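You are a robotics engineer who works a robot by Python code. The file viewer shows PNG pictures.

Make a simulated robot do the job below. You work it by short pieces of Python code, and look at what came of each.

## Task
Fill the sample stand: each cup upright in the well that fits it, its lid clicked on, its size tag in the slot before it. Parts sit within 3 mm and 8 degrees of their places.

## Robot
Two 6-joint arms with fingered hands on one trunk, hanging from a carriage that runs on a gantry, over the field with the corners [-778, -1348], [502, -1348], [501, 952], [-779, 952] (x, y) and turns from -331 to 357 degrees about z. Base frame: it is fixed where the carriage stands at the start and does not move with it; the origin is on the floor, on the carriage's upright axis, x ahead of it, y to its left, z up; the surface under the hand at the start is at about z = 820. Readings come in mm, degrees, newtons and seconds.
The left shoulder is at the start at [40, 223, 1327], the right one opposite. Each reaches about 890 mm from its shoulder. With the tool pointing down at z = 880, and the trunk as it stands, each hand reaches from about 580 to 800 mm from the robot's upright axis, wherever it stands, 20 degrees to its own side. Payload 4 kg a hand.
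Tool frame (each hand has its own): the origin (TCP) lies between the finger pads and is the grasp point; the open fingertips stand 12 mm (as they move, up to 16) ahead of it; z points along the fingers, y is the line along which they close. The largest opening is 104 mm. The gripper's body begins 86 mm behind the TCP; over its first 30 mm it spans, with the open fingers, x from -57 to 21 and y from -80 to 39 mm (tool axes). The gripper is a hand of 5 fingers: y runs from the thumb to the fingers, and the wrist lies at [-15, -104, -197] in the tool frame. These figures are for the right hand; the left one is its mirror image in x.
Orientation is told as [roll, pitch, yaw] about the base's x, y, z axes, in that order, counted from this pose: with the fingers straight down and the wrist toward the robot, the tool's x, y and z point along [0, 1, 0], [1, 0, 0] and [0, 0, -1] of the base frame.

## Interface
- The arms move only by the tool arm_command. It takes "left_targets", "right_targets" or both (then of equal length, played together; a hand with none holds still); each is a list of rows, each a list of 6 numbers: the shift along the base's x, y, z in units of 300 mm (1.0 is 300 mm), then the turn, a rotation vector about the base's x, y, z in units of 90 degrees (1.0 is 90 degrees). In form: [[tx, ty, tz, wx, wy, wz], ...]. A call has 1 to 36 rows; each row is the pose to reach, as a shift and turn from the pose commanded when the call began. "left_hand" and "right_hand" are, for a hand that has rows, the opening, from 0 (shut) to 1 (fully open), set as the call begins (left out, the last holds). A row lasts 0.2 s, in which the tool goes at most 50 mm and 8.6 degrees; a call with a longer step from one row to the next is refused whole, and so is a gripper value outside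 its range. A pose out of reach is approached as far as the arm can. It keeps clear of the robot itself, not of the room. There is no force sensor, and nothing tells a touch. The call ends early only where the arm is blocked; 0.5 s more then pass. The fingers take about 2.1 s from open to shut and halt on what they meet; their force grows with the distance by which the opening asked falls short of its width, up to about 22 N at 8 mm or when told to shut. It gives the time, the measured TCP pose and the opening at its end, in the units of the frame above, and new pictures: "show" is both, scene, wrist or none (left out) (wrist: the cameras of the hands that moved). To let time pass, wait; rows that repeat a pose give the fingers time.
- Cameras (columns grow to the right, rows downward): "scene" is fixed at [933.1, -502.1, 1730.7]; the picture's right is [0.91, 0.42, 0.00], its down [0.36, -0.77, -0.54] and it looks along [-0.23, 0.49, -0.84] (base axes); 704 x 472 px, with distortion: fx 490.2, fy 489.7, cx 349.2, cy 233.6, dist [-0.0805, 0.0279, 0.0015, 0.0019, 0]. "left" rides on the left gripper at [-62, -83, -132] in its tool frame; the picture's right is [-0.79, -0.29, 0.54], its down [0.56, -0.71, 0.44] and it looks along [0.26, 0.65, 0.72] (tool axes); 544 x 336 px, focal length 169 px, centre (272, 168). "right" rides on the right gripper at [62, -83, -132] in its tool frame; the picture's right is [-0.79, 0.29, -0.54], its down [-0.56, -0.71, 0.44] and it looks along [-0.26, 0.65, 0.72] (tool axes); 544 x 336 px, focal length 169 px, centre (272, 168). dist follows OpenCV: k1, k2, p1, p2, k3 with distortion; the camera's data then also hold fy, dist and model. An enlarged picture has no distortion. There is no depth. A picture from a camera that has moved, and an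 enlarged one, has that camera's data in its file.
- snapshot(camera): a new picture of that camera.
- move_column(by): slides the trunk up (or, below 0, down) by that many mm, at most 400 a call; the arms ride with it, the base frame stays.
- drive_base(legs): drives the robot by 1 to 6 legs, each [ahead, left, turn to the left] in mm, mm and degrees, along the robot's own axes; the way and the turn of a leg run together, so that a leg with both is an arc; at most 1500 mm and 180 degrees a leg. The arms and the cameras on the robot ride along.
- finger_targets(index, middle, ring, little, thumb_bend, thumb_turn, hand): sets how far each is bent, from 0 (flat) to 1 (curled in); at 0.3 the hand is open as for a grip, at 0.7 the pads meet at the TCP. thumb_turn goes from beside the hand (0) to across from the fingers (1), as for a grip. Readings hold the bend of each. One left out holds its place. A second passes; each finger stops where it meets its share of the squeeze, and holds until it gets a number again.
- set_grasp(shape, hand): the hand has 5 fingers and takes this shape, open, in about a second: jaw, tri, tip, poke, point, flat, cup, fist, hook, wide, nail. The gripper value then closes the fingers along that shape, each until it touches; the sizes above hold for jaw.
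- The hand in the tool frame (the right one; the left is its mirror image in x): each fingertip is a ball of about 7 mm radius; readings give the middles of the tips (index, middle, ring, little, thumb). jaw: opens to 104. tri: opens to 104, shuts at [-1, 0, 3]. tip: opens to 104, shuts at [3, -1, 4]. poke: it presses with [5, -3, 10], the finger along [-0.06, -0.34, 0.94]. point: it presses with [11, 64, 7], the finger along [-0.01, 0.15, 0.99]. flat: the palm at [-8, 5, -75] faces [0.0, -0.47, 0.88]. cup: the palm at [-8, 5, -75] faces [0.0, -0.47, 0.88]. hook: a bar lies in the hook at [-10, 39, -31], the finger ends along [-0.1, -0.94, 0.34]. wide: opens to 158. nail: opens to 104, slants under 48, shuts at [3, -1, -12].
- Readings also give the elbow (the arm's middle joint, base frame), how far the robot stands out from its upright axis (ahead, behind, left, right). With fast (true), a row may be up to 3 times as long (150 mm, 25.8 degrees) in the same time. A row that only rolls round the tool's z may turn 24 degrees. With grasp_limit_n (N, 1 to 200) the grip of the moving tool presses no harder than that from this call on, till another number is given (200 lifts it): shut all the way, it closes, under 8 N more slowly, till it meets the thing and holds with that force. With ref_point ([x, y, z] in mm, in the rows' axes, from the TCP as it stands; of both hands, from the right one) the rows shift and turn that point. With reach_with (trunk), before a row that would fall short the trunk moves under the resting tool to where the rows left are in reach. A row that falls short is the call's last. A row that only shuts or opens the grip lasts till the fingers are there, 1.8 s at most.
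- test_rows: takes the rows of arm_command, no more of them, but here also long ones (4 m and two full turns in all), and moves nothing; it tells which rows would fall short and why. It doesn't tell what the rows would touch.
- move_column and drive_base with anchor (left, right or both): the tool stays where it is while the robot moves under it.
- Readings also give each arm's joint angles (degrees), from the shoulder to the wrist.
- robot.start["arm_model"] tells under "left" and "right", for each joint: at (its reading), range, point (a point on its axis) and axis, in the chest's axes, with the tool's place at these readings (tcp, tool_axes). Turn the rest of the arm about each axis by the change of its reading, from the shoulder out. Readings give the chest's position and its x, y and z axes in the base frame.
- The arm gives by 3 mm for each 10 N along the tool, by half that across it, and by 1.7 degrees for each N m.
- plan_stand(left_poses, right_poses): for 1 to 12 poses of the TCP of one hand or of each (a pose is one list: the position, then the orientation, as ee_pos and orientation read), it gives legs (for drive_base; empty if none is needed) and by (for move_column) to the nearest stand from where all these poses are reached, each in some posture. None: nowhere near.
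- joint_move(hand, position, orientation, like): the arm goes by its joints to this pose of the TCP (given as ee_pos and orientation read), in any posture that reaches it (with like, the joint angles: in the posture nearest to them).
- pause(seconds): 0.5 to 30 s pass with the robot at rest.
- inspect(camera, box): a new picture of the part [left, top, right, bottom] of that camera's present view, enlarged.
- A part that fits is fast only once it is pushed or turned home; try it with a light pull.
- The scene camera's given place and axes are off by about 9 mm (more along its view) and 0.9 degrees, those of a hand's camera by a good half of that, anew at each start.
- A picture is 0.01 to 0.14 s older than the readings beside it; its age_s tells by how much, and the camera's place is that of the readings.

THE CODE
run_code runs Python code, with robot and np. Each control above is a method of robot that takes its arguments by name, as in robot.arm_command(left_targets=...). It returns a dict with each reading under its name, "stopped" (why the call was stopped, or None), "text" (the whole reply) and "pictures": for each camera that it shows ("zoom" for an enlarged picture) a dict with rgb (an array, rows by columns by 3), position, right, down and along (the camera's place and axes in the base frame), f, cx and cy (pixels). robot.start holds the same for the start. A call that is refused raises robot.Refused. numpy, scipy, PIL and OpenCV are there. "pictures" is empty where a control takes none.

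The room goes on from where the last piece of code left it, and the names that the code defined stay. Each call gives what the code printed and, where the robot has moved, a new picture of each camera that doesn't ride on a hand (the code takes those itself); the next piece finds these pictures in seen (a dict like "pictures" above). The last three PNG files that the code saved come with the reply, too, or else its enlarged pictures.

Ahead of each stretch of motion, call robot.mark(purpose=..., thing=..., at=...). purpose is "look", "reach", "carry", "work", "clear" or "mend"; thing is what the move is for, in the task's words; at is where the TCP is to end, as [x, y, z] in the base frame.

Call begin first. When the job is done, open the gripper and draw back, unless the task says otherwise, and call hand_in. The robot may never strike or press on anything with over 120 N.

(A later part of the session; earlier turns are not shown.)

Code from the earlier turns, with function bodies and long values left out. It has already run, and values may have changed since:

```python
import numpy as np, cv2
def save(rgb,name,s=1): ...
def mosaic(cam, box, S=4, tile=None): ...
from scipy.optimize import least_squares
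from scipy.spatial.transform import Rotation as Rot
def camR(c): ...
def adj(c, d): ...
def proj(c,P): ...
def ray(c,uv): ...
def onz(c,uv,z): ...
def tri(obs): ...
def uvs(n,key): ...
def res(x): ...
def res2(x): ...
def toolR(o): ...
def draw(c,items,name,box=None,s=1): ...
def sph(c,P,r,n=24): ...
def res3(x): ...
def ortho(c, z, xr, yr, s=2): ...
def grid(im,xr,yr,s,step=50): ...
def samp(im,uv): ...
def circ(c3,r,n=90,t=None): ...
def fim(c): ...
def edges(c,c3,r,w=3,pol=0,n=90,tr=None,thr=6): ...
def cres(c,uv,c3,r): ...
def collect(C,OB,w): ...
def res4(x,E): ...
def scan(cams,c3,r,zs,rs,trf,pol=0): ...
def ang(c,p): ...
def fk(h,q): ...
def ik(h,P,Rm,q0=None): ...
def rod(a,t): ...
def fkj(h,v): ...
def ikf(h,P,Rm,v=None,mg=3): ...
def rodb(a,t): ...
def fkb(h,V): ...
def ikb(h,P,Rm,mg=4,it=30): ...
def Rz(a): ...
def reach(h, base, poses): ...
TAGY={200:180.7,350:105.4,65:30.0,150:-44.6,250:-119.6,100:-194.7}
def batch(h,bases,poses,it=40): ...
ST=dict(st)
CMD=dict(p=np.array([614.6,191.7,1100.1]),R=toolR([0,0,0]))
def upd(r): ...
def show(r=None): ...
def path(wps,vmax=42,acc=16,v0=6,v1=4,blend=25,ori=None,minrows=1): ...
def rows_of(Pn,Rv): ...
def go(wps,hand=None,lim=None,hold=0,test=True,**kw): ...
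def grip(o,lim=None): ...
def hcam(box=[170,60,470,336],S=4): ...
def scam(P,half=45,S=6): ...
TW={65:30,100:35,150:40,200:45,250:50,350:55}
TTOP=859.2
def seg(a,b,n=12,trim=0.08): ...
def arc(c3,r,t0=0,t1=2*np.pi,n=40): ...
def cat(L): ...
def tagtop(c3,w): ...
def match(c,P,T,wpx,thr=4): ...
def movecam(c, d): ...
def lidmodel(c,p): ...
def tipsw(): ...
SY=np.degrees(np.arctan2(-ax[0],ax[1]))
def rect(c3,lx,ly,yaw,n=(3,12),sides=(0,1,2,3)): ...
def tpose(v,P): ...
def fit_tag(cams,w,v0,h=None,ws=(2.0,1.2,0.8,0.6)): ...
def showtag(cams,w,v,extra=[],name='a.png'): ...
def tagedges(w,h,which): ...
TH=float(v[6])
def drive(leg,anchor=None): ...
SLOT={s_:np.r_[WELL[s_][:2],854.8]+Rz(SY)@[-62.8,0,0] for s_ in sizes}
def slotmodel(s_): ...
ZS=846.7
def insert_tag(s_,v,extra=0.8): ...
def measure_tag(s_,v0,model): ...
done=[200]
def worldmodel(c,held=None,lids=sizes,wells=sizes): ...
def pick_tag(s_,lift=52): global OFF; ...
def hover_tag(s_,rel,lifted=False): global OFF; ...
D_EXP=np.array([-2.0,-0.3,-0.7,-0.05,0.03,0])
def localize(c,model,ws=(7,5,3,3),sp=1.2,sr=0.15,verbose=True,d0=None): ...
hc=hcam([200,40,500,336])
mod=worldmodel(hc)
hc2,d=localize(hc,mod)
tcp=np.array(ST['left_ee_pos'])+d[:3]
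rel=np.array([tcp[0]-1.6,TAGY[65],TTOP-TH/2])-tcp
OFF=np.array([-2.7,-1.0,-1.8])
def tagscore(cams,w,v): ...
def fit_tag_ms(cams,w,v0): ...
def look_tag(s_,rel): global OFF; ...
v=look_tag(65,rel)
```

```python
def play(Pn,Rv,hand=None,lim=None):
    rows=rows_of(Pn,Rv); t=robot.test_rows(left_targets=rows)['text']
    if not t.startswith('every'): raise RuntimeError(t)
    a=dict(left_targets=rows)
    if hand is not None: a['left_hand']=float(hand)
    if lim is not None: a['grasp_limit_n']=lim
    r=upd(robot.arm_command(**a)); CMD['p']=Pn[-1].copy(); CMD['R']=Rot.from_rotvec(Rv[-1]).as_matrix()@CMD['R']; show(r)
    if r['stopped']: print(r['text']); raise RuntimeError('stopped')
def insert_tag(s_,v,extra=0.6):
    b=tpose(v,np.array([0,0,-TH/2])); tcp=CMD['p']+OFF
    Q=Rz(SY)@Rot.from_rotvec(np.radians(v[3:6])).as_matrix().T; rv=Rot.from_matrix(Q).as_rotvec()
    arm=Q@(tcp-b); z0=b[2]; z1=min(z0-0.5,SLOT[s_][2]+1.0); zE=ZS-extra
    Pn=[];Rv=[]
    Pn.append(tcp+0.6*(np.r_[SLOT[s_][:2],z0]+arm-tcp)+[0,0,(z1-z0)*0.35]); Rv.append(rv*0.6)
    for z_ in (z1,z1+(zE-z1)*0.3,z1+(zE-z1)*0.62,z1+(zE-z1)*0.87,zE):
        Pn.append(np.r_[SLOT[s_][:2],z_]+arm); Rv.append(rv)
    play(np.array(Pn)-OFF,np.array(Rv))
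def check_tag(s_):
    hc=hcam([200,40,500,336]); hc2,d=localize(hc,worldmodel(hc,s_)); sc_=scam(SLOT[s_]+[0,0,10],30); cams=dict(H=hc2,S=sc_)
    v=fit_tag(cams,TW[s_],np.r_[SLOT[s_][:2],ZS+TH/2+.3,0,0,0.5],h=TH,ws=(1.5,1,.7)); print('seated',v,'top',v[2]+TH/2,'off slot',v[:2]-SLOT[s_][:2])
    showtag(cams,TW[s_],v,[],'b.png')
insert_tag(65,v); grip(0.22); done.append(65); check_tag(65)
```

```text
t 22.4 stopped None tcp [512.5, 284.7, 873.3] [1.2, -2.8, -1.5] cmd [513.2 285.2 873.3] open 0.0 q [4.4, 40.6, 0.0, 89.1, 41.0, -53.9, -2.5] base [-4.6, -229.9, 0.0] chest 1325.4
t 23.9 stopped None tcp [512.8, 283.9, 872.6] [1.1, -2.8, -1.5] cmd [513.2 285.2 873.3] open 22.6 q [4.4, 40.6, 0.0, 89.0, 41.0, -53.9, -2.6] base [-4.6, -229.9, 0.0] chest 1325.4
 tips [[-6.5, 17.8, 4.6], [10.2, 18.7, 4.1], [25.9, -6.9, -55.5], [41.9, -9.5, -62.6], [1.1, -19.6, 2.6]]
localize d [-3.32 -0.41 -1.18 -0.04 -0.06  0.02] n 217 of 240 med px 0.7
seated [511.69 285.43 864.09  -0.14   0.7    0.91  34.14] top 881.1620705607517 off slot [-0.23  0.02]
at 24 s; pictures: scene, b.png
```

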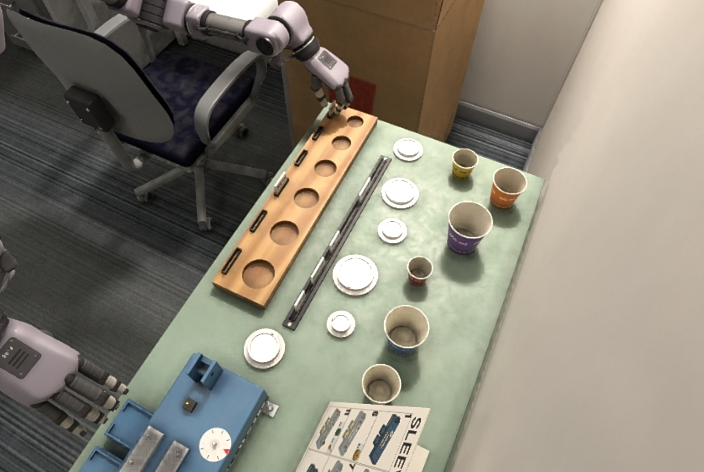

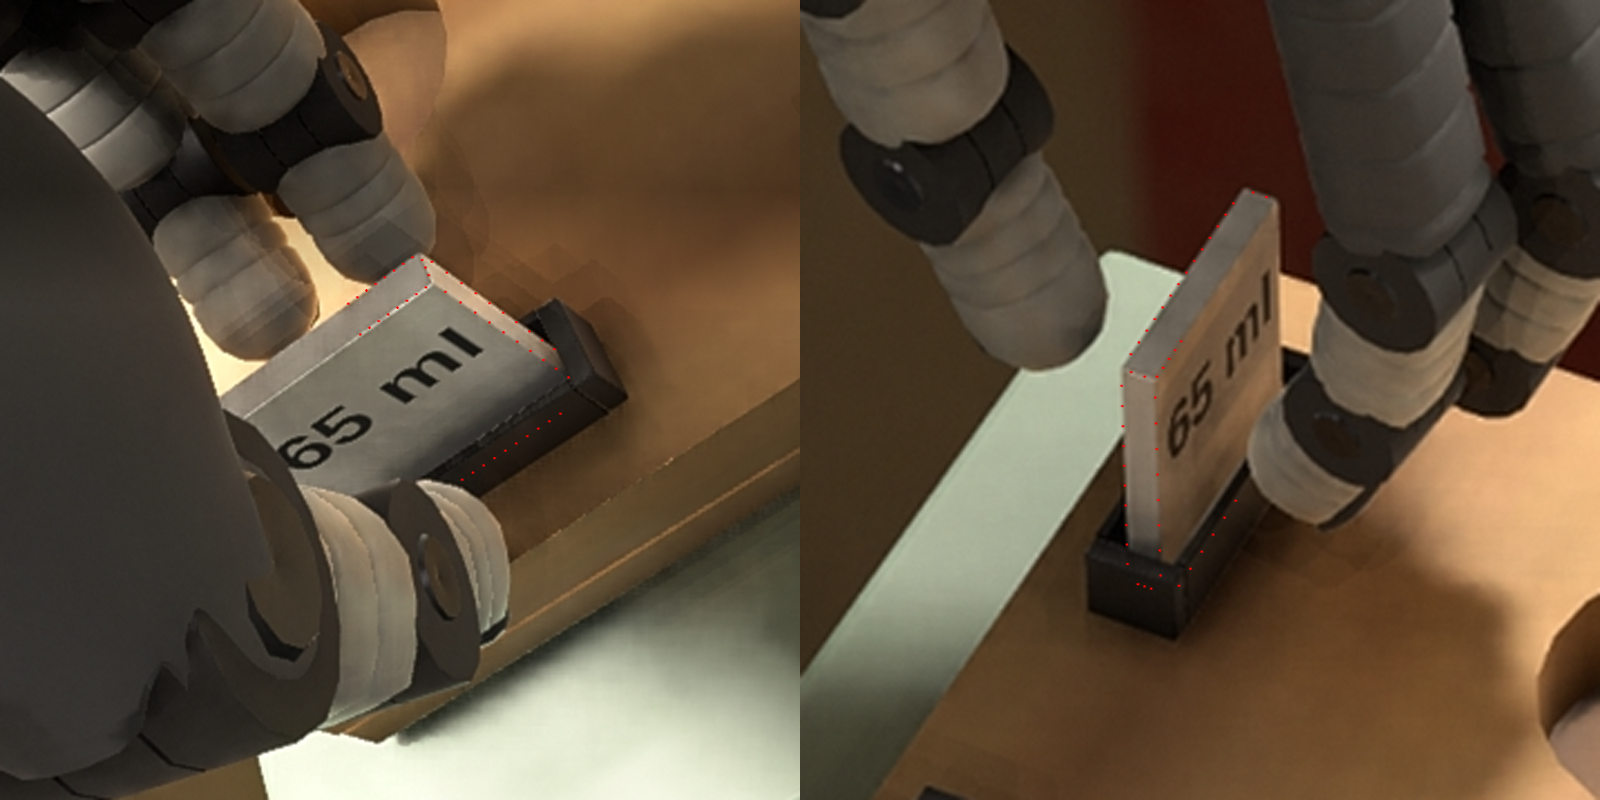

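```python
OFF_RAIL=np.array([-3.0,-1.2,-3.3]); OFF_SLOT=np.array([-2.6,-0.8,-1.0])
def pick_tag(s_):
    global OFF,OFF_RAIL
    want=np.array([684.3,TAGY[s_]-0.6,852.5]); g=want-OFF_RAIL; p=CMD['p'].copy()
    robot.mark(purpose='reach',thing=f'{s_} ml size tag',at=list(g))
    go([[p[0],p[1],914],[g[0],g[1],900],g],ori=[0,0,0],blend=[22,26],vmax=42,acc=12)
    hc=hcam([200,40,500,336]); hc2,d=localize(hc,worldmodel(hc)); tcp=np.array(ST['left_ee_pos'])+d[:3]
    OFF=tcp-CMD['p']; OFF_RAIL=OFF.copy(); print('tcp',tcp,'OFF',OFF)
    if np.abs(tcp-want).max()>2.8: raise RuntimeError(f'off {tcp-want}')
    grip(0,lim=10)
    return np.array([tcp[0]-0.4,TAGY[s_],TTOP-TH/2])-tcp
def hover_tag(s_,rel,lifted=False):
    global OFF,OFF_SLOT
    tgt=SLOT[s_]+[0,0,TH/2+4]-rel-OFF_SLOT; p=CMD['p'].copy()
    zc=884+TH/2+6-rel[2]-OFF_SLOT[2]
    w=[[tgt[0],tgt[1],zc],tgt]
    if lifted: go(w,ori=[0,-2,0],blend=22,vmax=40,acc=10)
    else: go([[p[0],p[1],zc]]+w,ori=[0,-2,0],blend=[36,22],vmax=40,acc=10)
    v=look_tag(s_,rel); OFF_SLOT=OFF.copy(); return v
rel=pick_tag(150)
robot.mark(purpose='carry',thing='150 ml size tag',at=list(SLOT[150]+[0,0,17]))
v=hover_tag(150,rel)
```

```text
t 27.1 stopped None tcp [687.6, -43.9, 857.3] [0.4, -0.2, -0.3] cmd [687.3 -44.  855.8] open 22.5 q [36.9, -8.5, 0.0, 53.9, -10.7, -54.0, 5.9] base [-4.6, -229.9, 0.0] chest 1325.4
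localize d [-2.47 -0.16 -1.98 -0.18  0.03 -0.12] n 176 of 226 med px 0.5
tcp [685.13 -44.06 855.32] OFF [-2.17 -0.06 -0.48]
Traceback (most recent call last):
  File "code31", line 21, in <module>
    rel=pick_tag(150)
  File "code31", line 10, in pick_tag
    if np.abs(tcp-want).max()>2.8: raise RuntimeError(f'off {tcp-want}')
                                   ^^^^^^^^^^^^^^^^^^^^^^^^^^^^^^^^^^^^^
RuntimeError: off [0.83 1.14 2.82]
at 27 s; pictures: scene, 330_zoom.png, 331_zoom.png, 332_zoom.png
```

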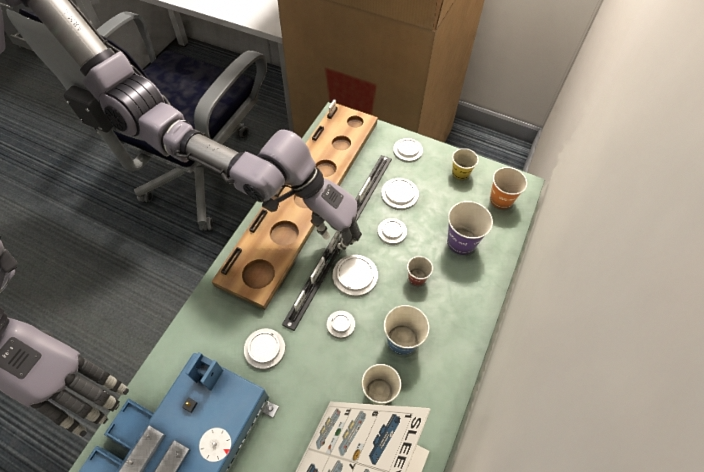

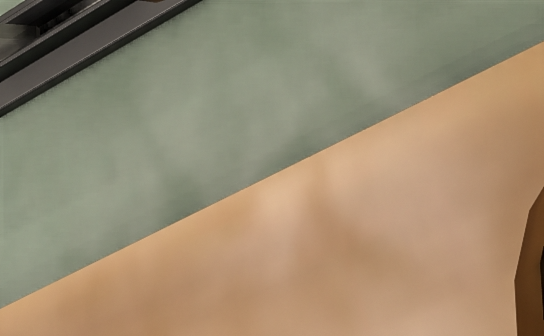

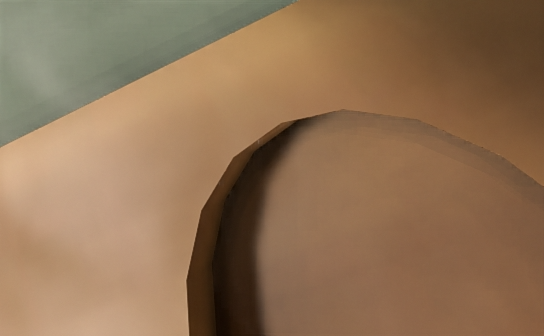

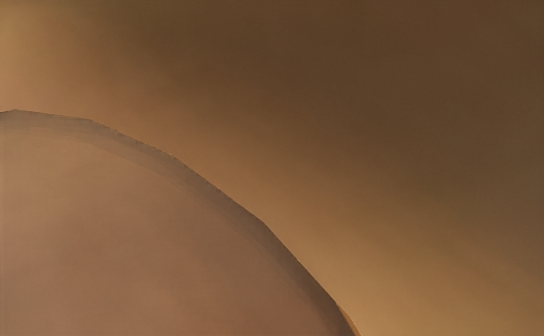

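```python
tcp=CMD['p']+OFF; grip(0,lim=10); rel=np.array([tcp[0]-0.8,TAGY[150],TTOP-TH/2])-tcp
OFF_RAIL=np.array([-2.6,-0.7,-2.0])
robot.mark(purpose='carry',thing='150 ml size tag',at=list(SLOT[150]+[0,0,19]))
v=hover_tag(150,rel)
```

```text
t 28.8 stopped None tcp [687.4, -43.8, 857.0] [0.3, -0.1, -0.3] cmd [687.3 -44.  855.8] open 1.9 q [36.9, -8.5, 0.0, 53.9, -10.6, -54.0, 5.8] base [-4.6, -229.9, 0.0] chest 1325.4
 tips [[-5.2, 6.8, 4.6], [10.2, 6.9, 3.2], [26.0, -7.0, -60.4], [42.3, -8.6, -65.7], [0.1, -6.5, 1.5]]
t 31.5 stopped None tcp [516.4, 124.0, 891.4] [0.1, -1.9, -0.1] cmd [516.8 122.8 891.9] open 2.0 q [5.5, 17.3, 0.0, 105.2, 15.2, -71.3, 4.6] base [-4.6, -229.9, 0.0] chest 1325.4
localize d [-1.3  -0.9   0.32 -0.09 -0.01 -0.09] n 250 of 375 med px 0.49
scores [82, 82, 82, 82, 82, 57]
tag [514.38 122.78 880.24  -0.28   1.56   2.99  34.14] bottom [513.92 122.69 863.17] slot [513.39 121.47 856.6 ] off [-1.69  0.29 -0.14] rel [ -0.72  -0.31 -11.48]
at 31 s; pictures: scene, a.png
```

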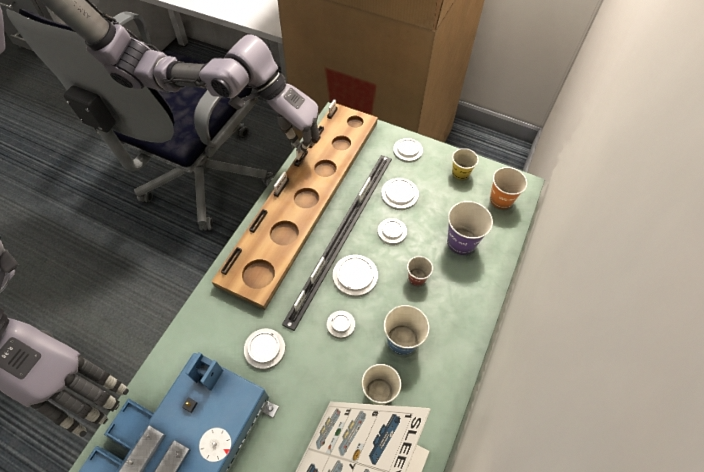

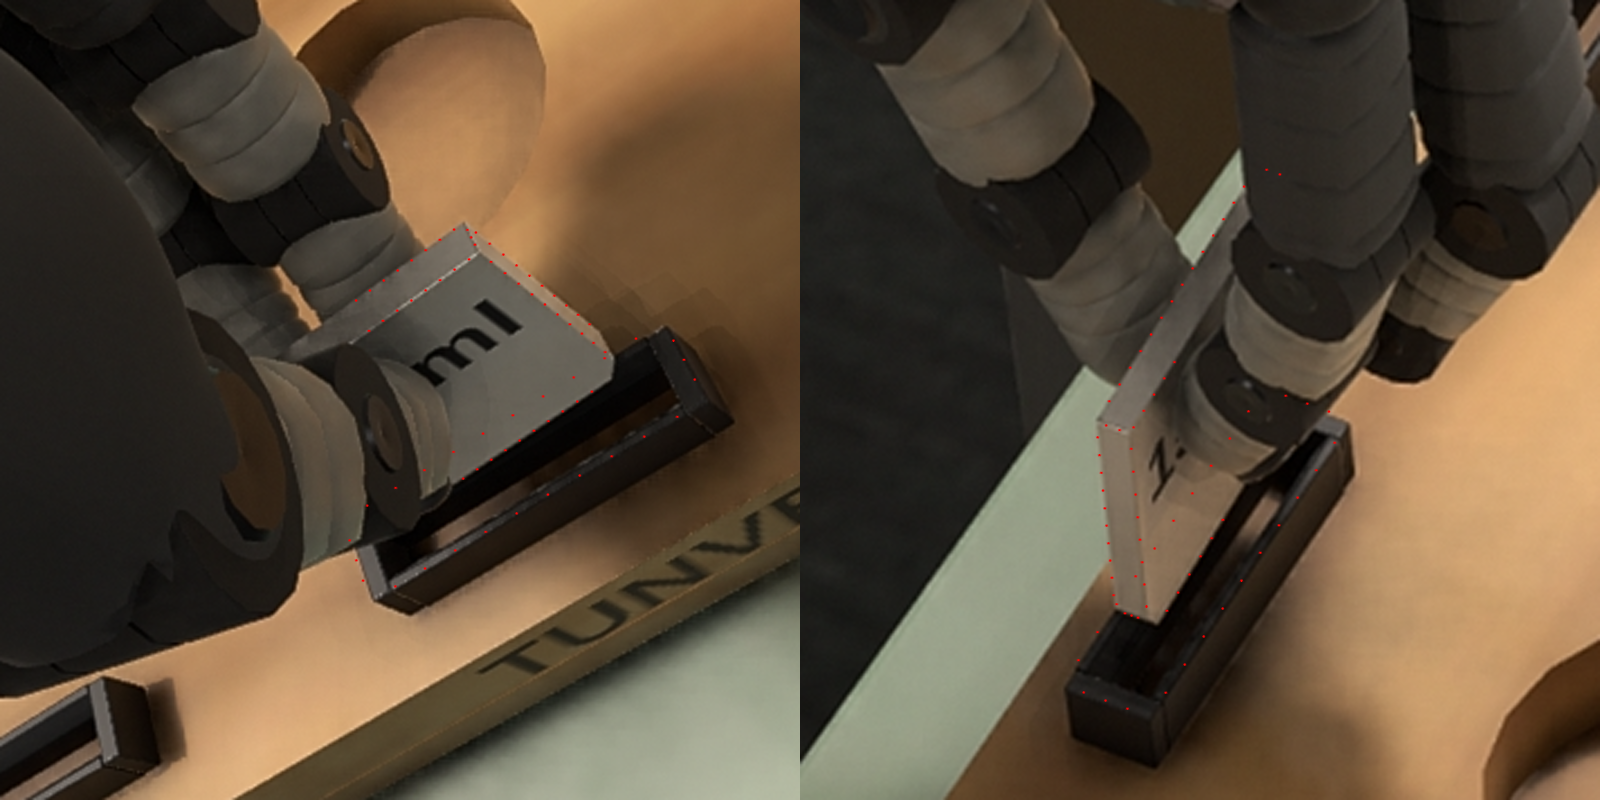

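```python
insert_tag(150,v); grip(0.22); done.append(150); check_tag(150)
Rn=robot.snapshot(camera='right')['pictures']['right']; save(Rn['rgb'],'a.png',2.5)
```

```text
t 32.9 stopped None tcp [514.2, 120.5, 874.3] [0.7, -3.6, -2.6] cmd [515.5 121.4 874.8] open 2.0 q [3.8, 17.0, 0.0, 103.9, 16.0, -66.5, 1.7] base [-4.6, -229.9, 0.0] chest 1325.4
t 34.5 stopped None tcp [514.2, 120.5, 874.2] [0.6, -3.3, -2.4] cmd [515.5 121.4 874.8] open 23.8 q [3.8, 17.0, 0.0, 103.9, 16.0, -66.5, 1.7] base [-4.6, -229.9, 0.0] chest 1325.4
 tips [[-7.0, 17.7, 5.0], [10.2, 18.0, 3.7], [26.3, -7.1, -55.0], [42.6, -10.0, -61.6], [0.4, -20.2, 2.7]]
localize d [-3.17  0.44  0.69 -0.1  -0.06 -0.03] n 232 of 329 med px 0.5
seated [513.08 120.9  863.99   0.26   0.88  -0.62  34.14] top 881.0617204738461 off slot [-0.31 -0.56]
at 35 s; pictures: scene, b.png, a.png
```

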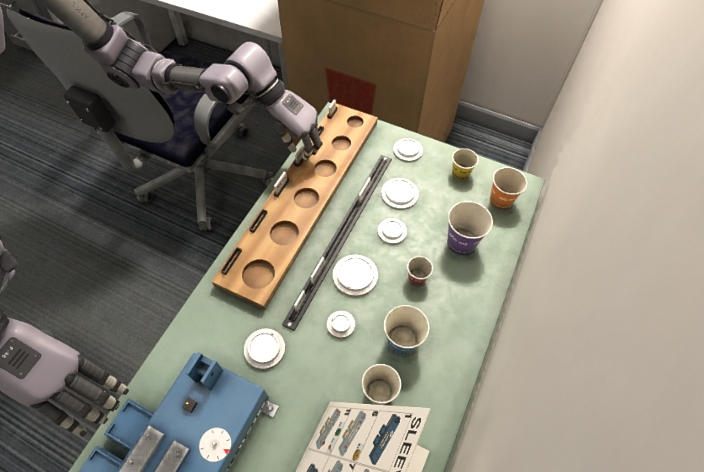

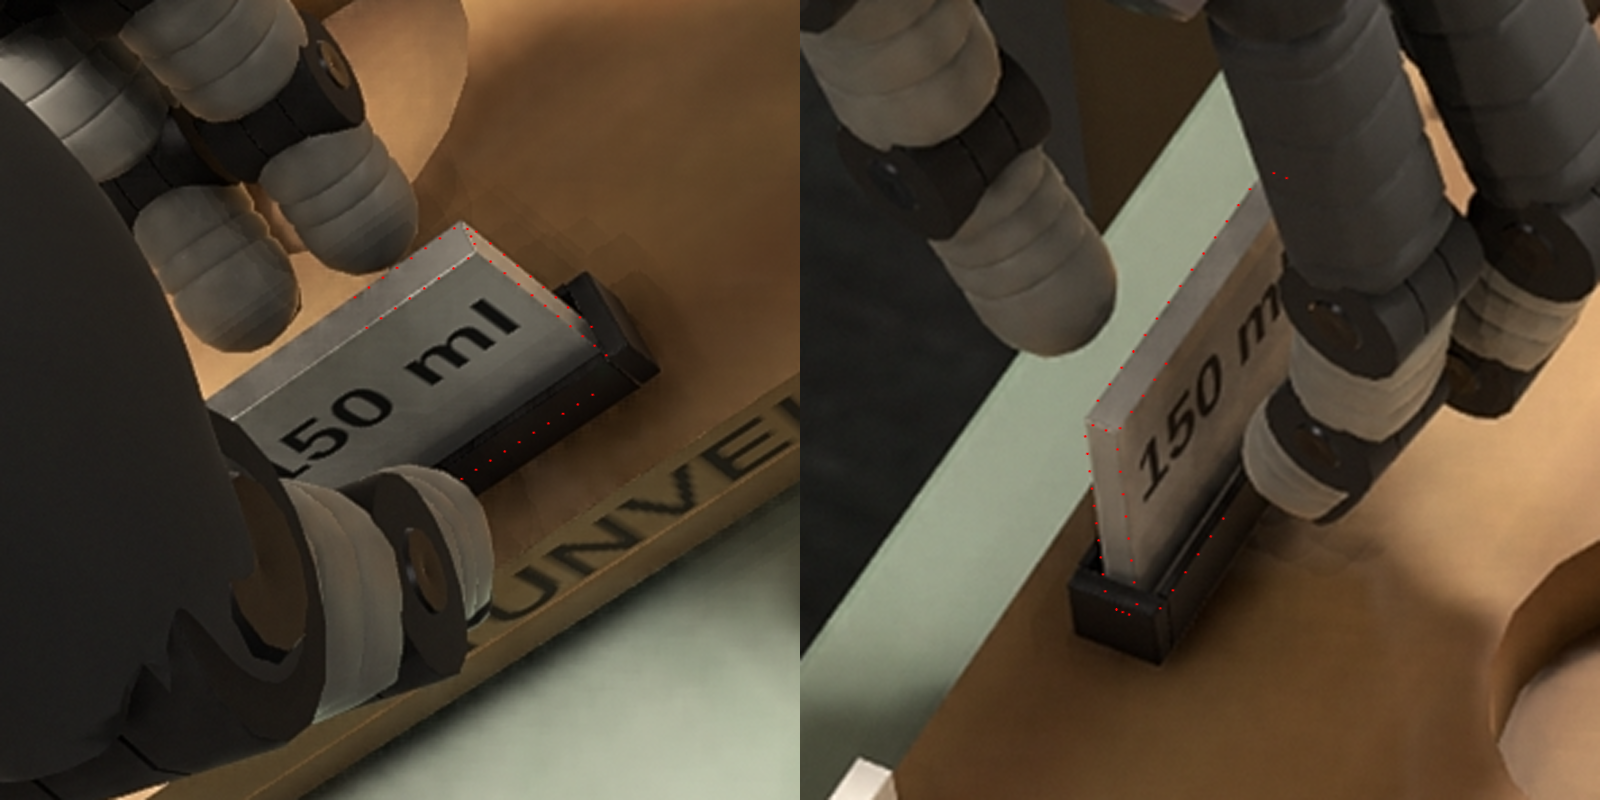

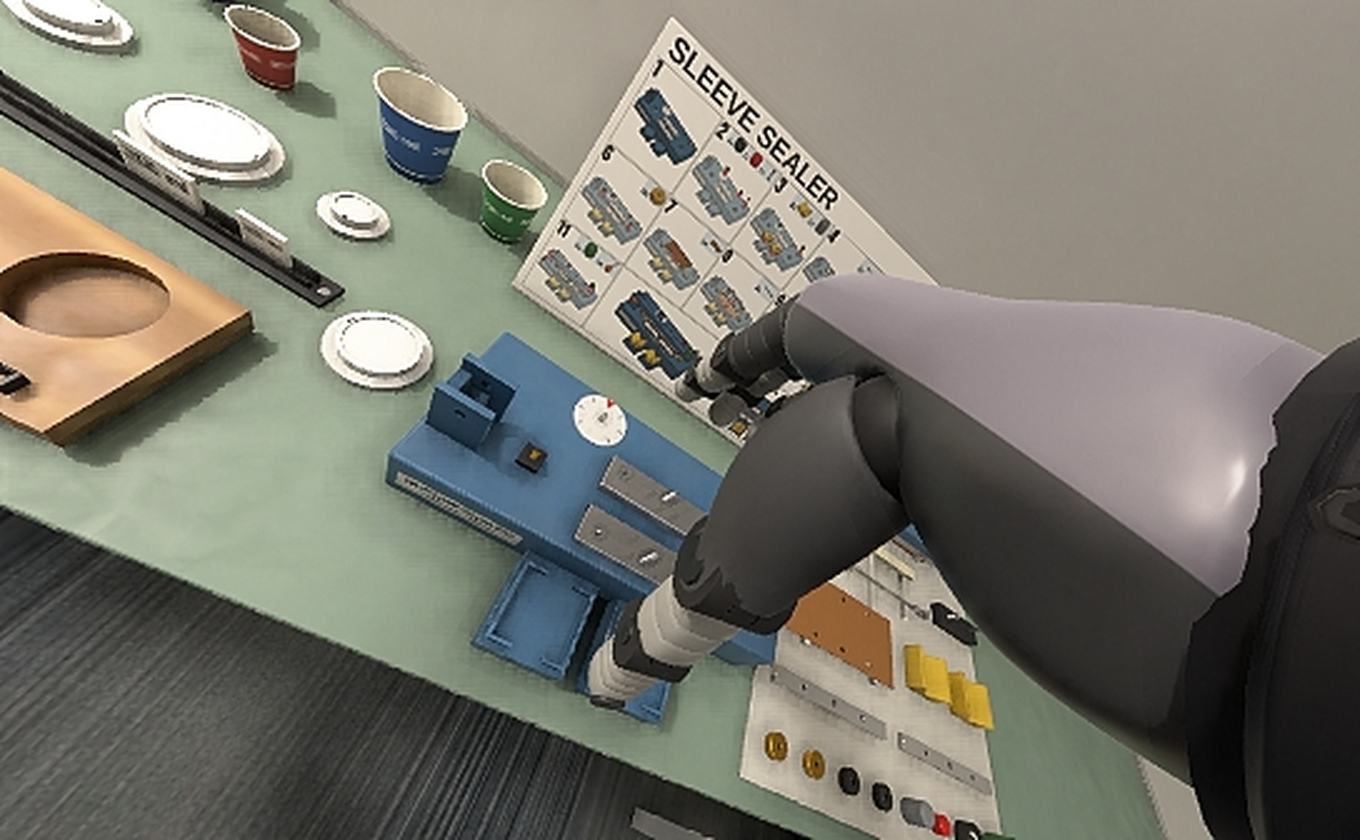

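```python
rel=pick_tag(350)
robot.mark(purpose='carry',thing='350 ml size tag',at=list(SLOT[350]+[0,0,19]))
p=CMD['p'].copy(); go([p+[0,0,30],p+[-45,-10,64]],vmax=28,acc=9,blend=18)
drive([0,-205,0]); OFF_SLOT=np.array([-2.4,-0.3,-0.6]); OFF_RAIL=np.array([-2.3,-0.4,-1.5])
v=hover_tag(350,rel,lifted=True)
```

```text
t 36.8 stopped None tcp [687.9, 104.2, 854.0] [0.3, -0.3, -0.1] cmd [686.9 105.5 854.5] open 24.2 q [39.0, 7.0, 0.0, 51.7, 8.5, -53.8, -5.6] base [-4.6, -229.9, 0.0] chest 1325.4
localize d [-4.21 -0.12 -1.91 -0.06 -0.   -0.09] n 137 of 182 med px 0.48
tcp [683.69 104.08 852.09] OFF [-3.21 -1.42 -2.41]
t 38.7 stopped None tcp [688.4, 104.1, 854.3] [0.3, -0.4, -0.1] cmd [686.9 105.5 854.5] open 0.5 q [39.0, 7.0, 0.0, 51.7, 8.5, -53.7, -5.6] base [-4.6, -229.9, 0.0] chest 1325.4
 tips [[-5.7, 4.0, 4.0], [10.7, 5.2, 3.3], [25.9, -7.6, -61.8], [42.5, -10.2, -67.0], [0.7, -10.1, 1.7]]
t 40.3 stopped None tcp [641.9, 95.7, 917.6] [0.2, 0.0, -0.2] cmd [641.9  95.5 918.5] open 0.0 q [30.0, 7.7, 0.0, 78.4, 8.0, -71.5, -1.9] base [-4.6, -229.9, 0.0] chest 1325.4
t 42.4 stopped None tcp [641.6, -106.9, 917.8] [0.2, 0.1, -0.1] cmd [ 641.6 -106.9  917.8] open 0.0 q [30.1, 7.7, 0.0, 78.3, 8.0, -71.6, -1.9] base [-1.9, -439.3, -0.3] chest 1325.5
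t 44.4 stopped None tcp [518.2, -181.0, 889.1] [0.0, -1.9, 0.1] cmd [ 519.1 -181.7  888.2] open 0.0 q [7.1, -3.1, 0.0, 105.9, -2.7, -74.1, -0.9] base [-1.8, -439.6, -0.3] chest 1326.8
localize d [-3.42 -0.62 -0.53  0.06 -0.07 -0.1 ] n 188 of 280 med px 0.48
scores [65, 62, 62, 50, 40, 39]
tag [ 513.3  -181.81  877.85    1.02    1.06   -0.09   34.14] bottom [ 512.98 -181.51  860.78] slot [ 516.32 -180.66  856.6 ] off [-4.34  0.06  0.35] rel [ -1.48  -0.19 -10.73]
at 44 s; pictures: scene, a.png
```

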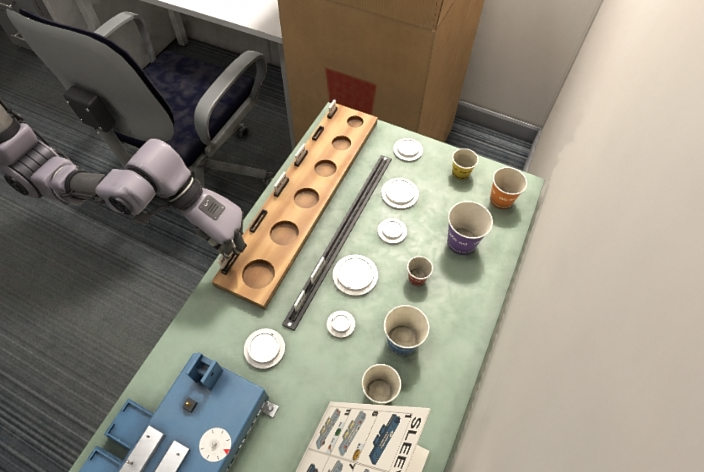

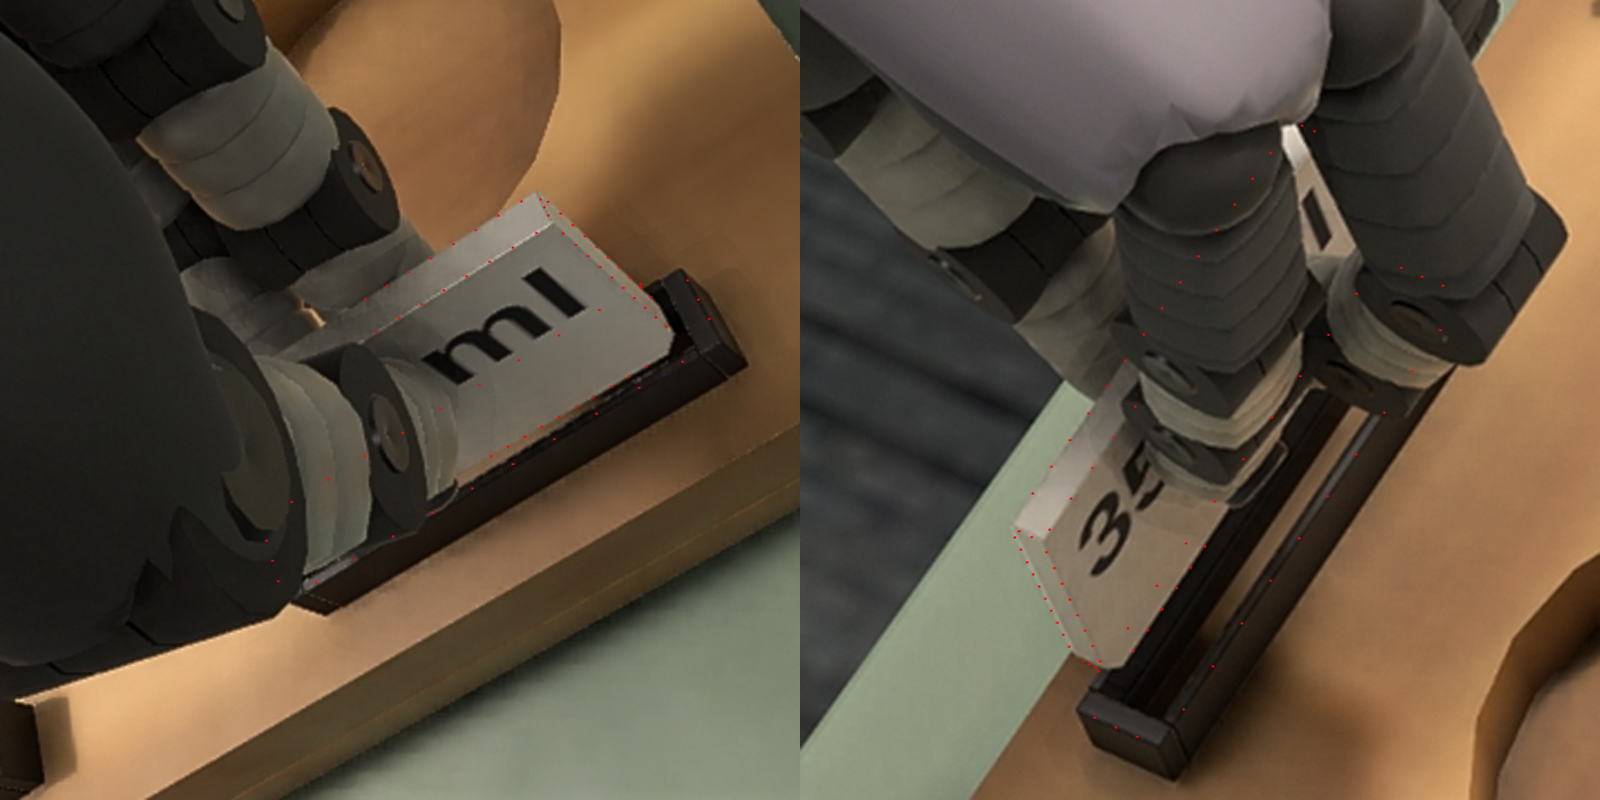

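```python
v[1]+=0.6
insert_tag(350,v); grip(0.22); done.append(350); check_tag(350)
OFF_RAIL=np.array([-4.0,-0.5,-1.3]); OFF_SLOT=np.array([-4.0,0,0.2])
```

```text
t 45.9 stopped None tcp [522.2, -181.2, 874.8] [-1.2, -3.0, 0.6] cmd [ 521.9 -180.9  873.6] open 0.0 q [6.3, -2.3, 0.0, 104.0, -1.4, -70.2, 0.3] base [-1.9, -439.6, -0.3] chest 1326.8
t 47.5 stopped None tcp [522.9, -180.5, 874.2] [-1.1, -2.9, 0.5] cmd [ 521.9 -180.9  873.6] open 23.2 q [6.2, -2.3, 0.0, 103.9, -1.4, -70.2, 0.3] base [-1.9, -439.6, -0.3] chest 1326.8
 tips [[-6.7, 17.8, 4.7], [9.9, 18.4, 3.6], [25.8, -6.9, -55.7], [42.2, -9.4, -61.8], [-0.2, -19.9, 3.1]]
localize d [-4.08 -0.58 -1.04  0.08 -0.01 -0.06] n 163 of 273 med px 0.49
seated [ 515.95 -181.23  863.95   -0.02    1.08    0.04   34.14] top 881.0209811471332 off slot [-0.36 -0.57]
at 47 s; pictures: scene, b.png
```

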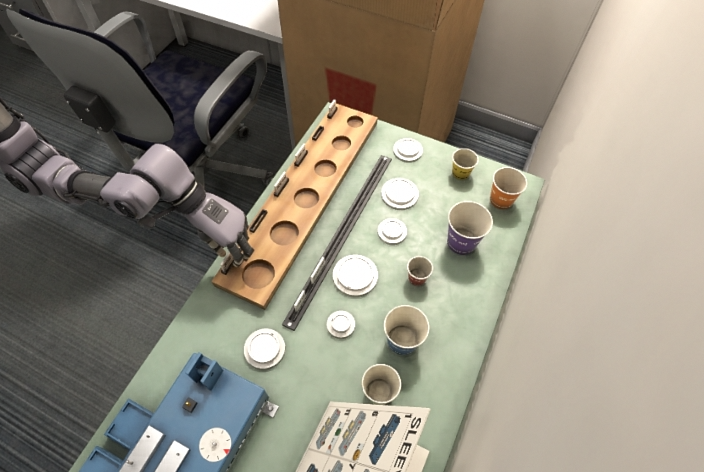

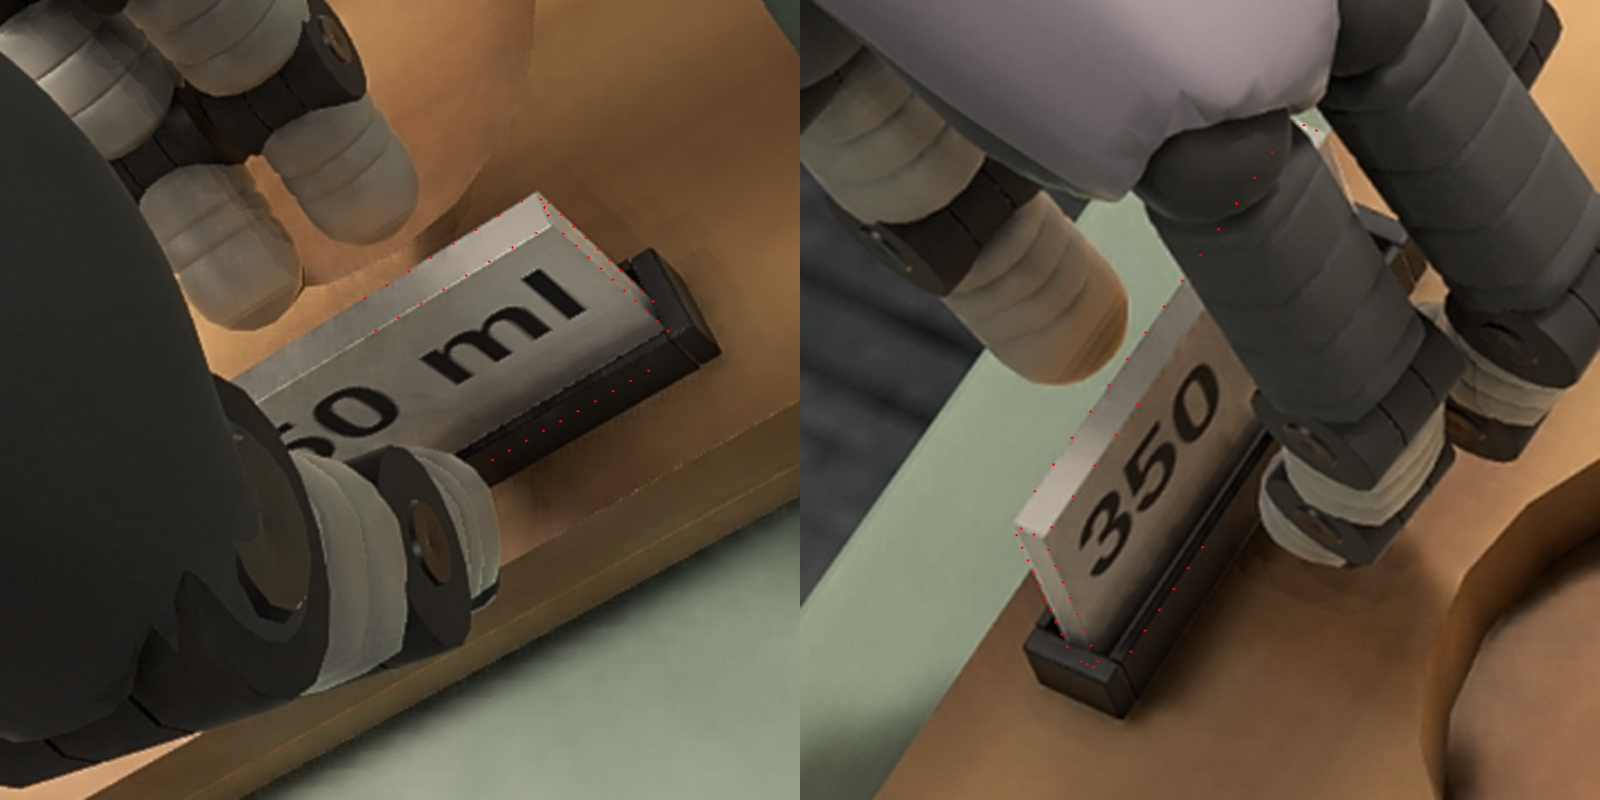

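```python
D_EXP=np.array([-3.3,-0.4,-1.2,0,0,-0.05])
rel=pick_tag(250)
robot.mark(purpose='carry',thing='250 ml size tag',at=list(SLOT[250]+[0,0,19]))
v=hover_tag(250,rel)
```

```text
t 49.7 stopped None tcp [689.1, -120.8, 852.8] [0.0, 0.0, 0.1] cmd [ 688.3 -119.7  853.8] open 23.6 q [38.8, 4.7, 0.0, 52.0, 5.9, -53.9, -3.8] base [-1.9, -439.6, -0.3] chest 1326.8
localize d [-2.78 -1.74 -1.57  0.14  0.22 -0.08] n 150 of 198 med px 0.5
tcp [ 686.32 -122.54  851.23] OFF [-1.98 -2.84 -2.57]
t 51.4 stopped None tcp [688.8, -120.5, 852.7] [0.1, -0.1, 0.1] cmd [ 688.3 -119.7  853.8] open 1.3 q [38.7, 4.7, 0.0, 52.2, 5.9, -53.9, -3.8] base [-1.8, -439.6, -0.3] chest 1326.8
 tips [[-6.6, 5.8, 3.7], [9.6, 6.0, 4.7], [26.1, -7.6, -59.9], [40.7, -8.3, -65.9], [0.2, -9.3, 2.1]]
t 53.9 stopped None tcp [519.1, -76.0, 886.8] [-0.1, -2.1, 0.2] cmd [519.7 -75.6 886.6] open 0.1 q [5.9, 17.4, 0.0, 103.9, 15.4, -70.3, 4.5] base [-1.8, -439.6, -0.3] chest 1326.8
localize d [-2.54 -2.07  0.22  0.08 -0.02 -0.12] n 224 of 310 med px 0.52
scores [74, 74, 74, 73, 71, 70]
tag [515.37 -76.26 878.51   1.     1.08   0.69  34.14] bottom [515.05 -75.96 861.45] slot [515.3  -72.63 856.6 ] off [-3.14 -2.49  0.45] rel [-1.19  1.81 -8.51]
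at 54 s; pictures: scene, a.png
```

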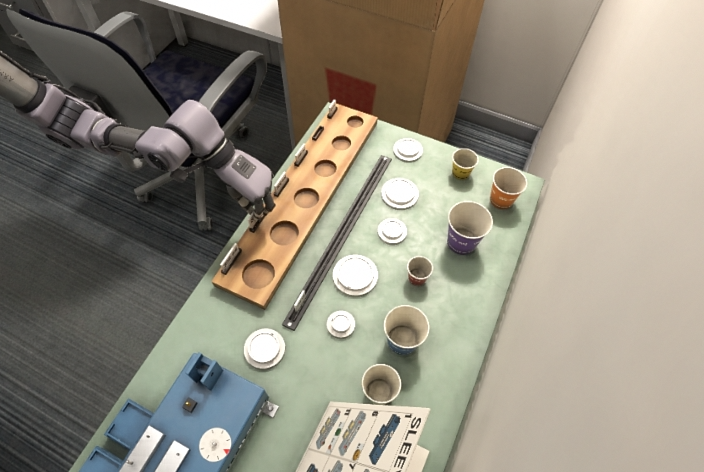

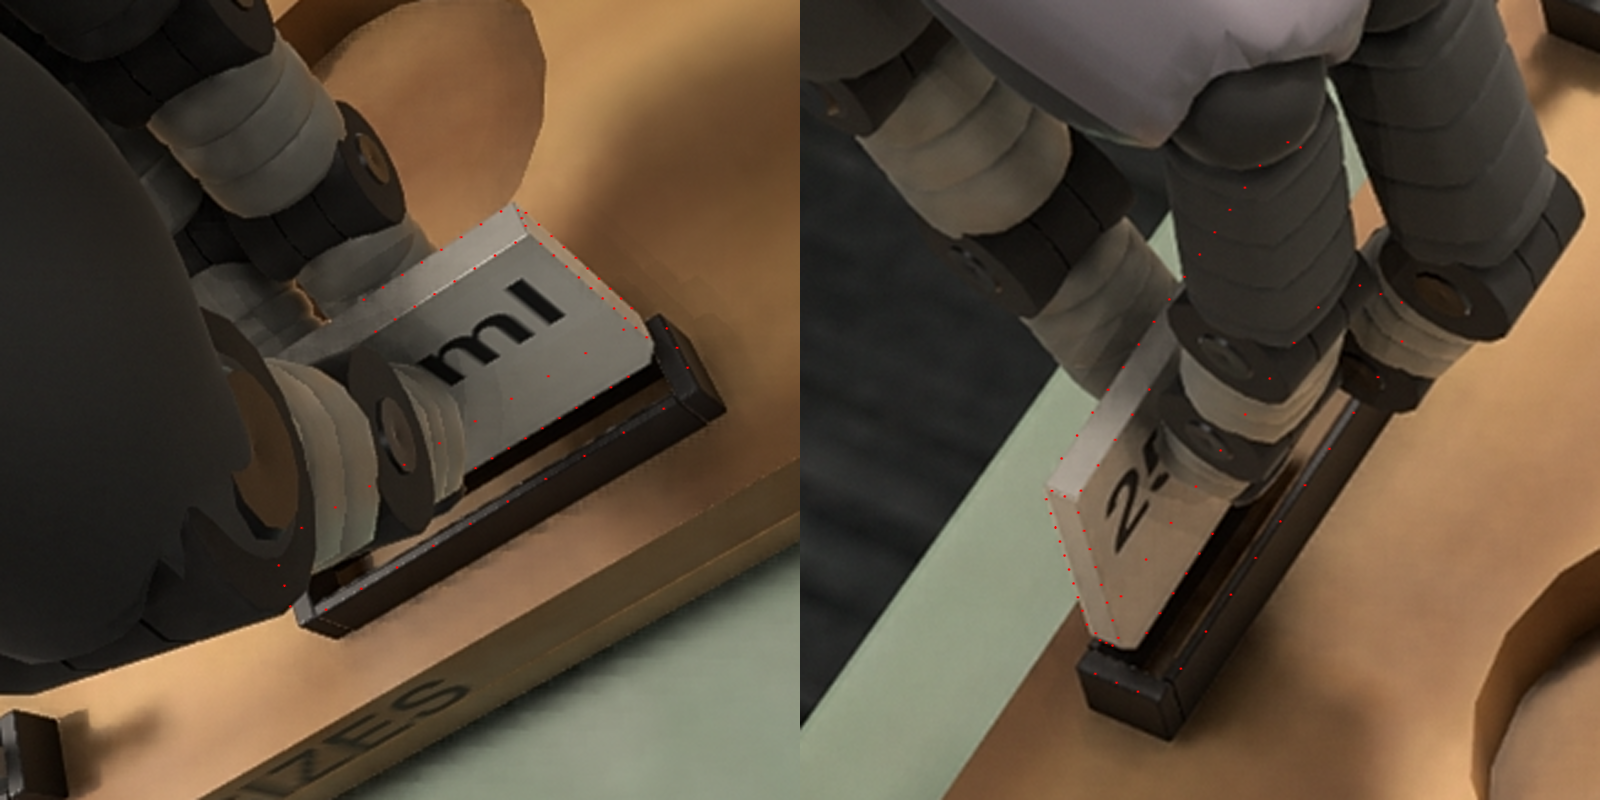

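```python
v[1]+=0.3
insert_tag(250,v); grip(0.22); done.append(250); check_tag(250)
b=np.array(ST['robot x, y, heading'][:2]+[0])
def tr(P,yaw=0):
    rv=Rot.from_matrix(toolR([0,0,yaw])@CMD['R'].T).as_rotvec()
    return robot.test_rows(left_targets=[list((np.array(P)-CMD['p'])/300)+list(np.degrees(rv)/90)])['text'].startswith('every')
for yaw in (0,-20):
  print('yaw',yaw,'rel y 150..750 by 50')
  for xx in (350,400,450,500,700,720,740,760):
    print(xx,''.join('#' if tr(b+[xx,yy,890],yaw) else '.' for yy in range(150,751,50)))
```

```text
t 55.4 stopped None tcp [519.3, -71.3, 872.0] [-1.1, -3.0, -0.2] cmd [519.5 -72.1 871.3] open 0.1 q [4.7, 18.5, 0.0, 102.0, 17.7, -66.1, 4.1] base [-1.9, -439.6, -0.3] chest 1326.8
t 57.0 stopped None tcp [519.3, -73.0, 872.1] [-1.1, -3.0, -0.2] cmd [519.5 -72.1 871.3] open 24.6 q [4.7, 18.5, 0.0, 101.9, 17.7, -66.0, 4.0] base [-1.9, -439.6, -0.3] chest 1326.8
 tips [[-7.4, 18.9, 3.2], [10.0, 17.6, 3.4], [25.6, -7.6, -56.4], [41.6, -10.1, -61.8], [-0.3, -18.8, 3.4]]
localize d [-2.48 -2.32 -0.32  0.1   0.02  0.05] n 210 of 297 med px 0.53
seated [515.26 -72.4  864.23  -0.14   1.11   0.86  34.14] top 881.3008468415621 off slot [-0.04  0.23]
yaw 0 rel y 150..750 by 50
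350 ..####.....##
400 ..###########
450 ..###########
500 ..##########.
700 #######......
720 ######.......
740 #####........
760 .##..........
yaw -20 rel y 150..750 by 50
350 ..####....###
400 .###########.
450 .###########.
500 .##########..
700 ######.......
720 #####........
740 ####.........
760 .............
at 57 s; pictures: scene, b.png
```

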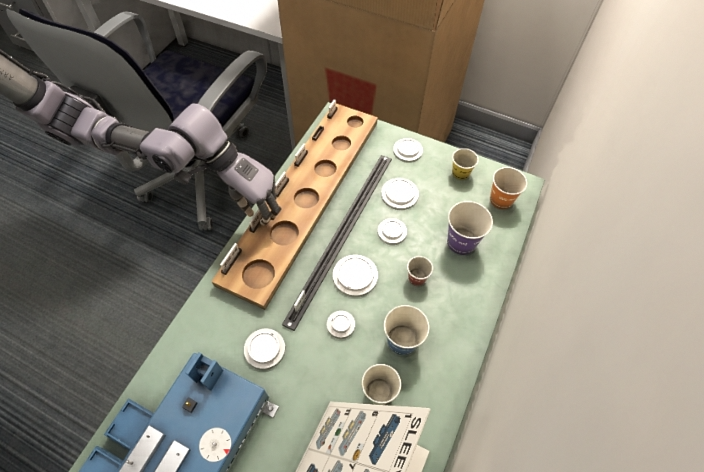

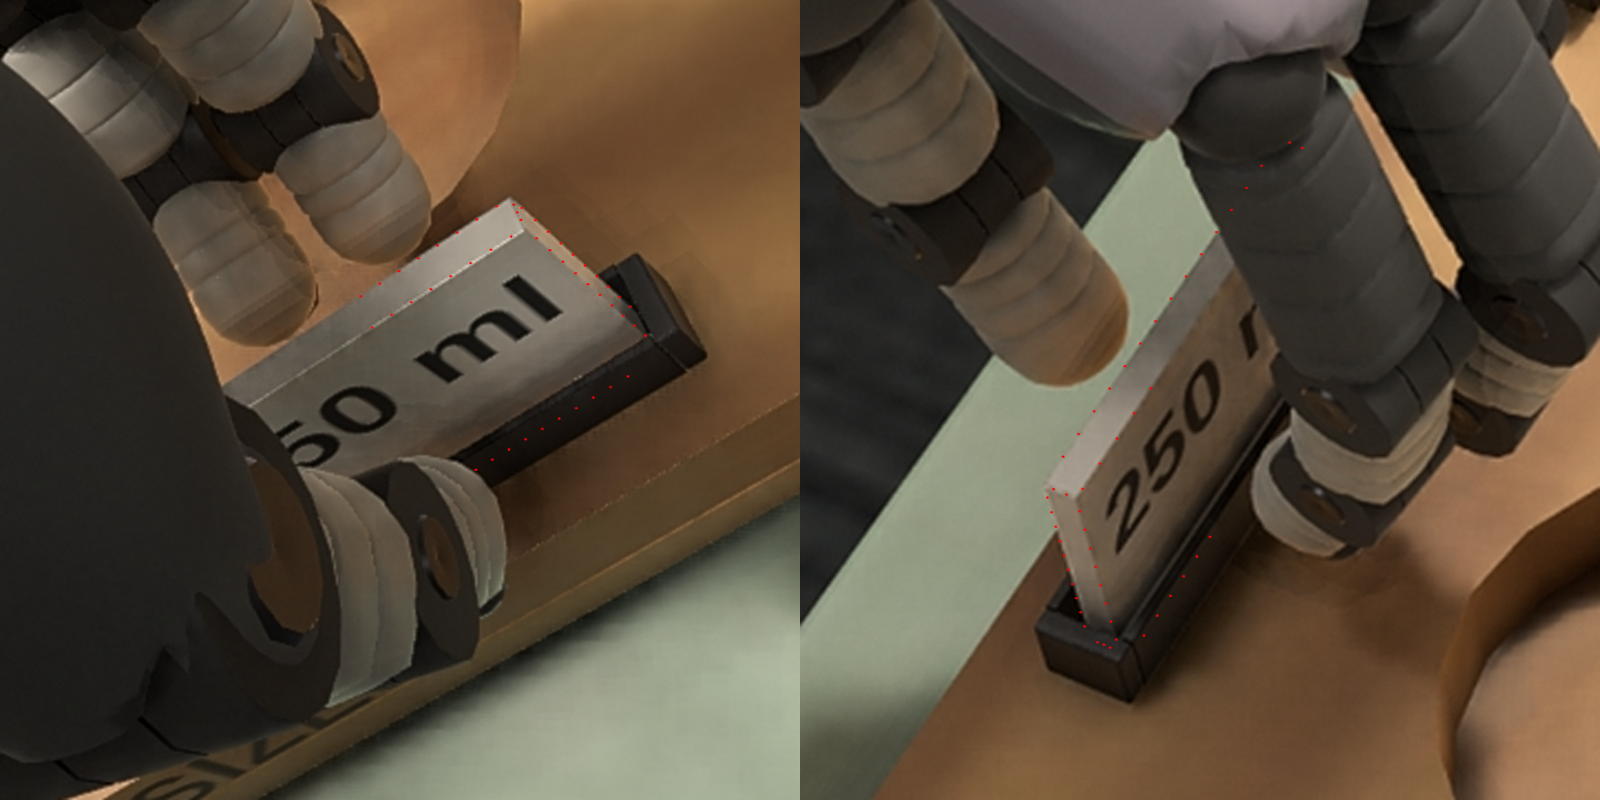

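```python
OFF_RAIL=np.array([-3.0,-1.5,-2.0]); OFF_SLOT=np.array([-3.0,-1.5,-0.5])
rel=pick_tag(100)
robot.mark(purpose='carry',thing='100 ml size tag',at=list(SLOT[100]+[0,0,19]))
v=hover_tag(100,rel)
```

```text
t 59.5 stopped None tcp [686.0, -194.2, 853.9] [-0.1, -0.2, -0.2] cmd [ 687.3 -193.8  854.5] open 24.5 q [37.0, -2.9, 0.0, 54.7, -3.3, -54.6, 1.8] base [-1.8, -439.6, -0.3] chest 1326.8
localize d [-2.85 -1.14 -1.98 -0.01  0.14 -0.18] n 125 of 165 med px 0.5
tcp [ 683.15 -195.34  851.92] OFF [-4.15 -1.54 -2.58]
t 61.2 stopped None tcp [686.1, -193.8, 853.7] [-0.1, -0.3, -0.2] cmd [ 687.3 -193.8  854.5] open 0.4 q [37.1, -2.9, 0.0, 54.6, -3.3, -54.6, 1.8] base [-1.8, -439.6, -0.3] chest 1326.8
 tips [[-6.2, 7.1, 3.4], [10.1, 5.9, 4.4], [25.6, -7.6, -56.4], [40.7, -9.8, -62.5], [0.1, -9.3, 2.7]]
t 64.8 stopped None tcp [515.9, 207.8, 886.4] [0.1, -2.2, 0.0] cmd [516.  208.4 888. ] open 0.3 q [18.5, 48.2, 0.0, 63.3, 60.2, -53.5, -24.9] base [-1.8, -439.6, -0.3] chest 1326.8
localize d [-2.86 -0.54  0.26 -0.19 -0.01  0.06] n 224 of 300 med px 0.47
scores [84, 84, 84, 84, 84, 81]
tag [513.36 207.59 877.46   0.26   0.53   8.07  34.14] bottom [513.2  207.66 860.39] slot [512.57 207.55 856.6 ] off [-2.93 -1.15 -1.3 ] rel [ 0.32  0.34 -9.2 ]
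at 65 s; pictures: scene, a.png
```

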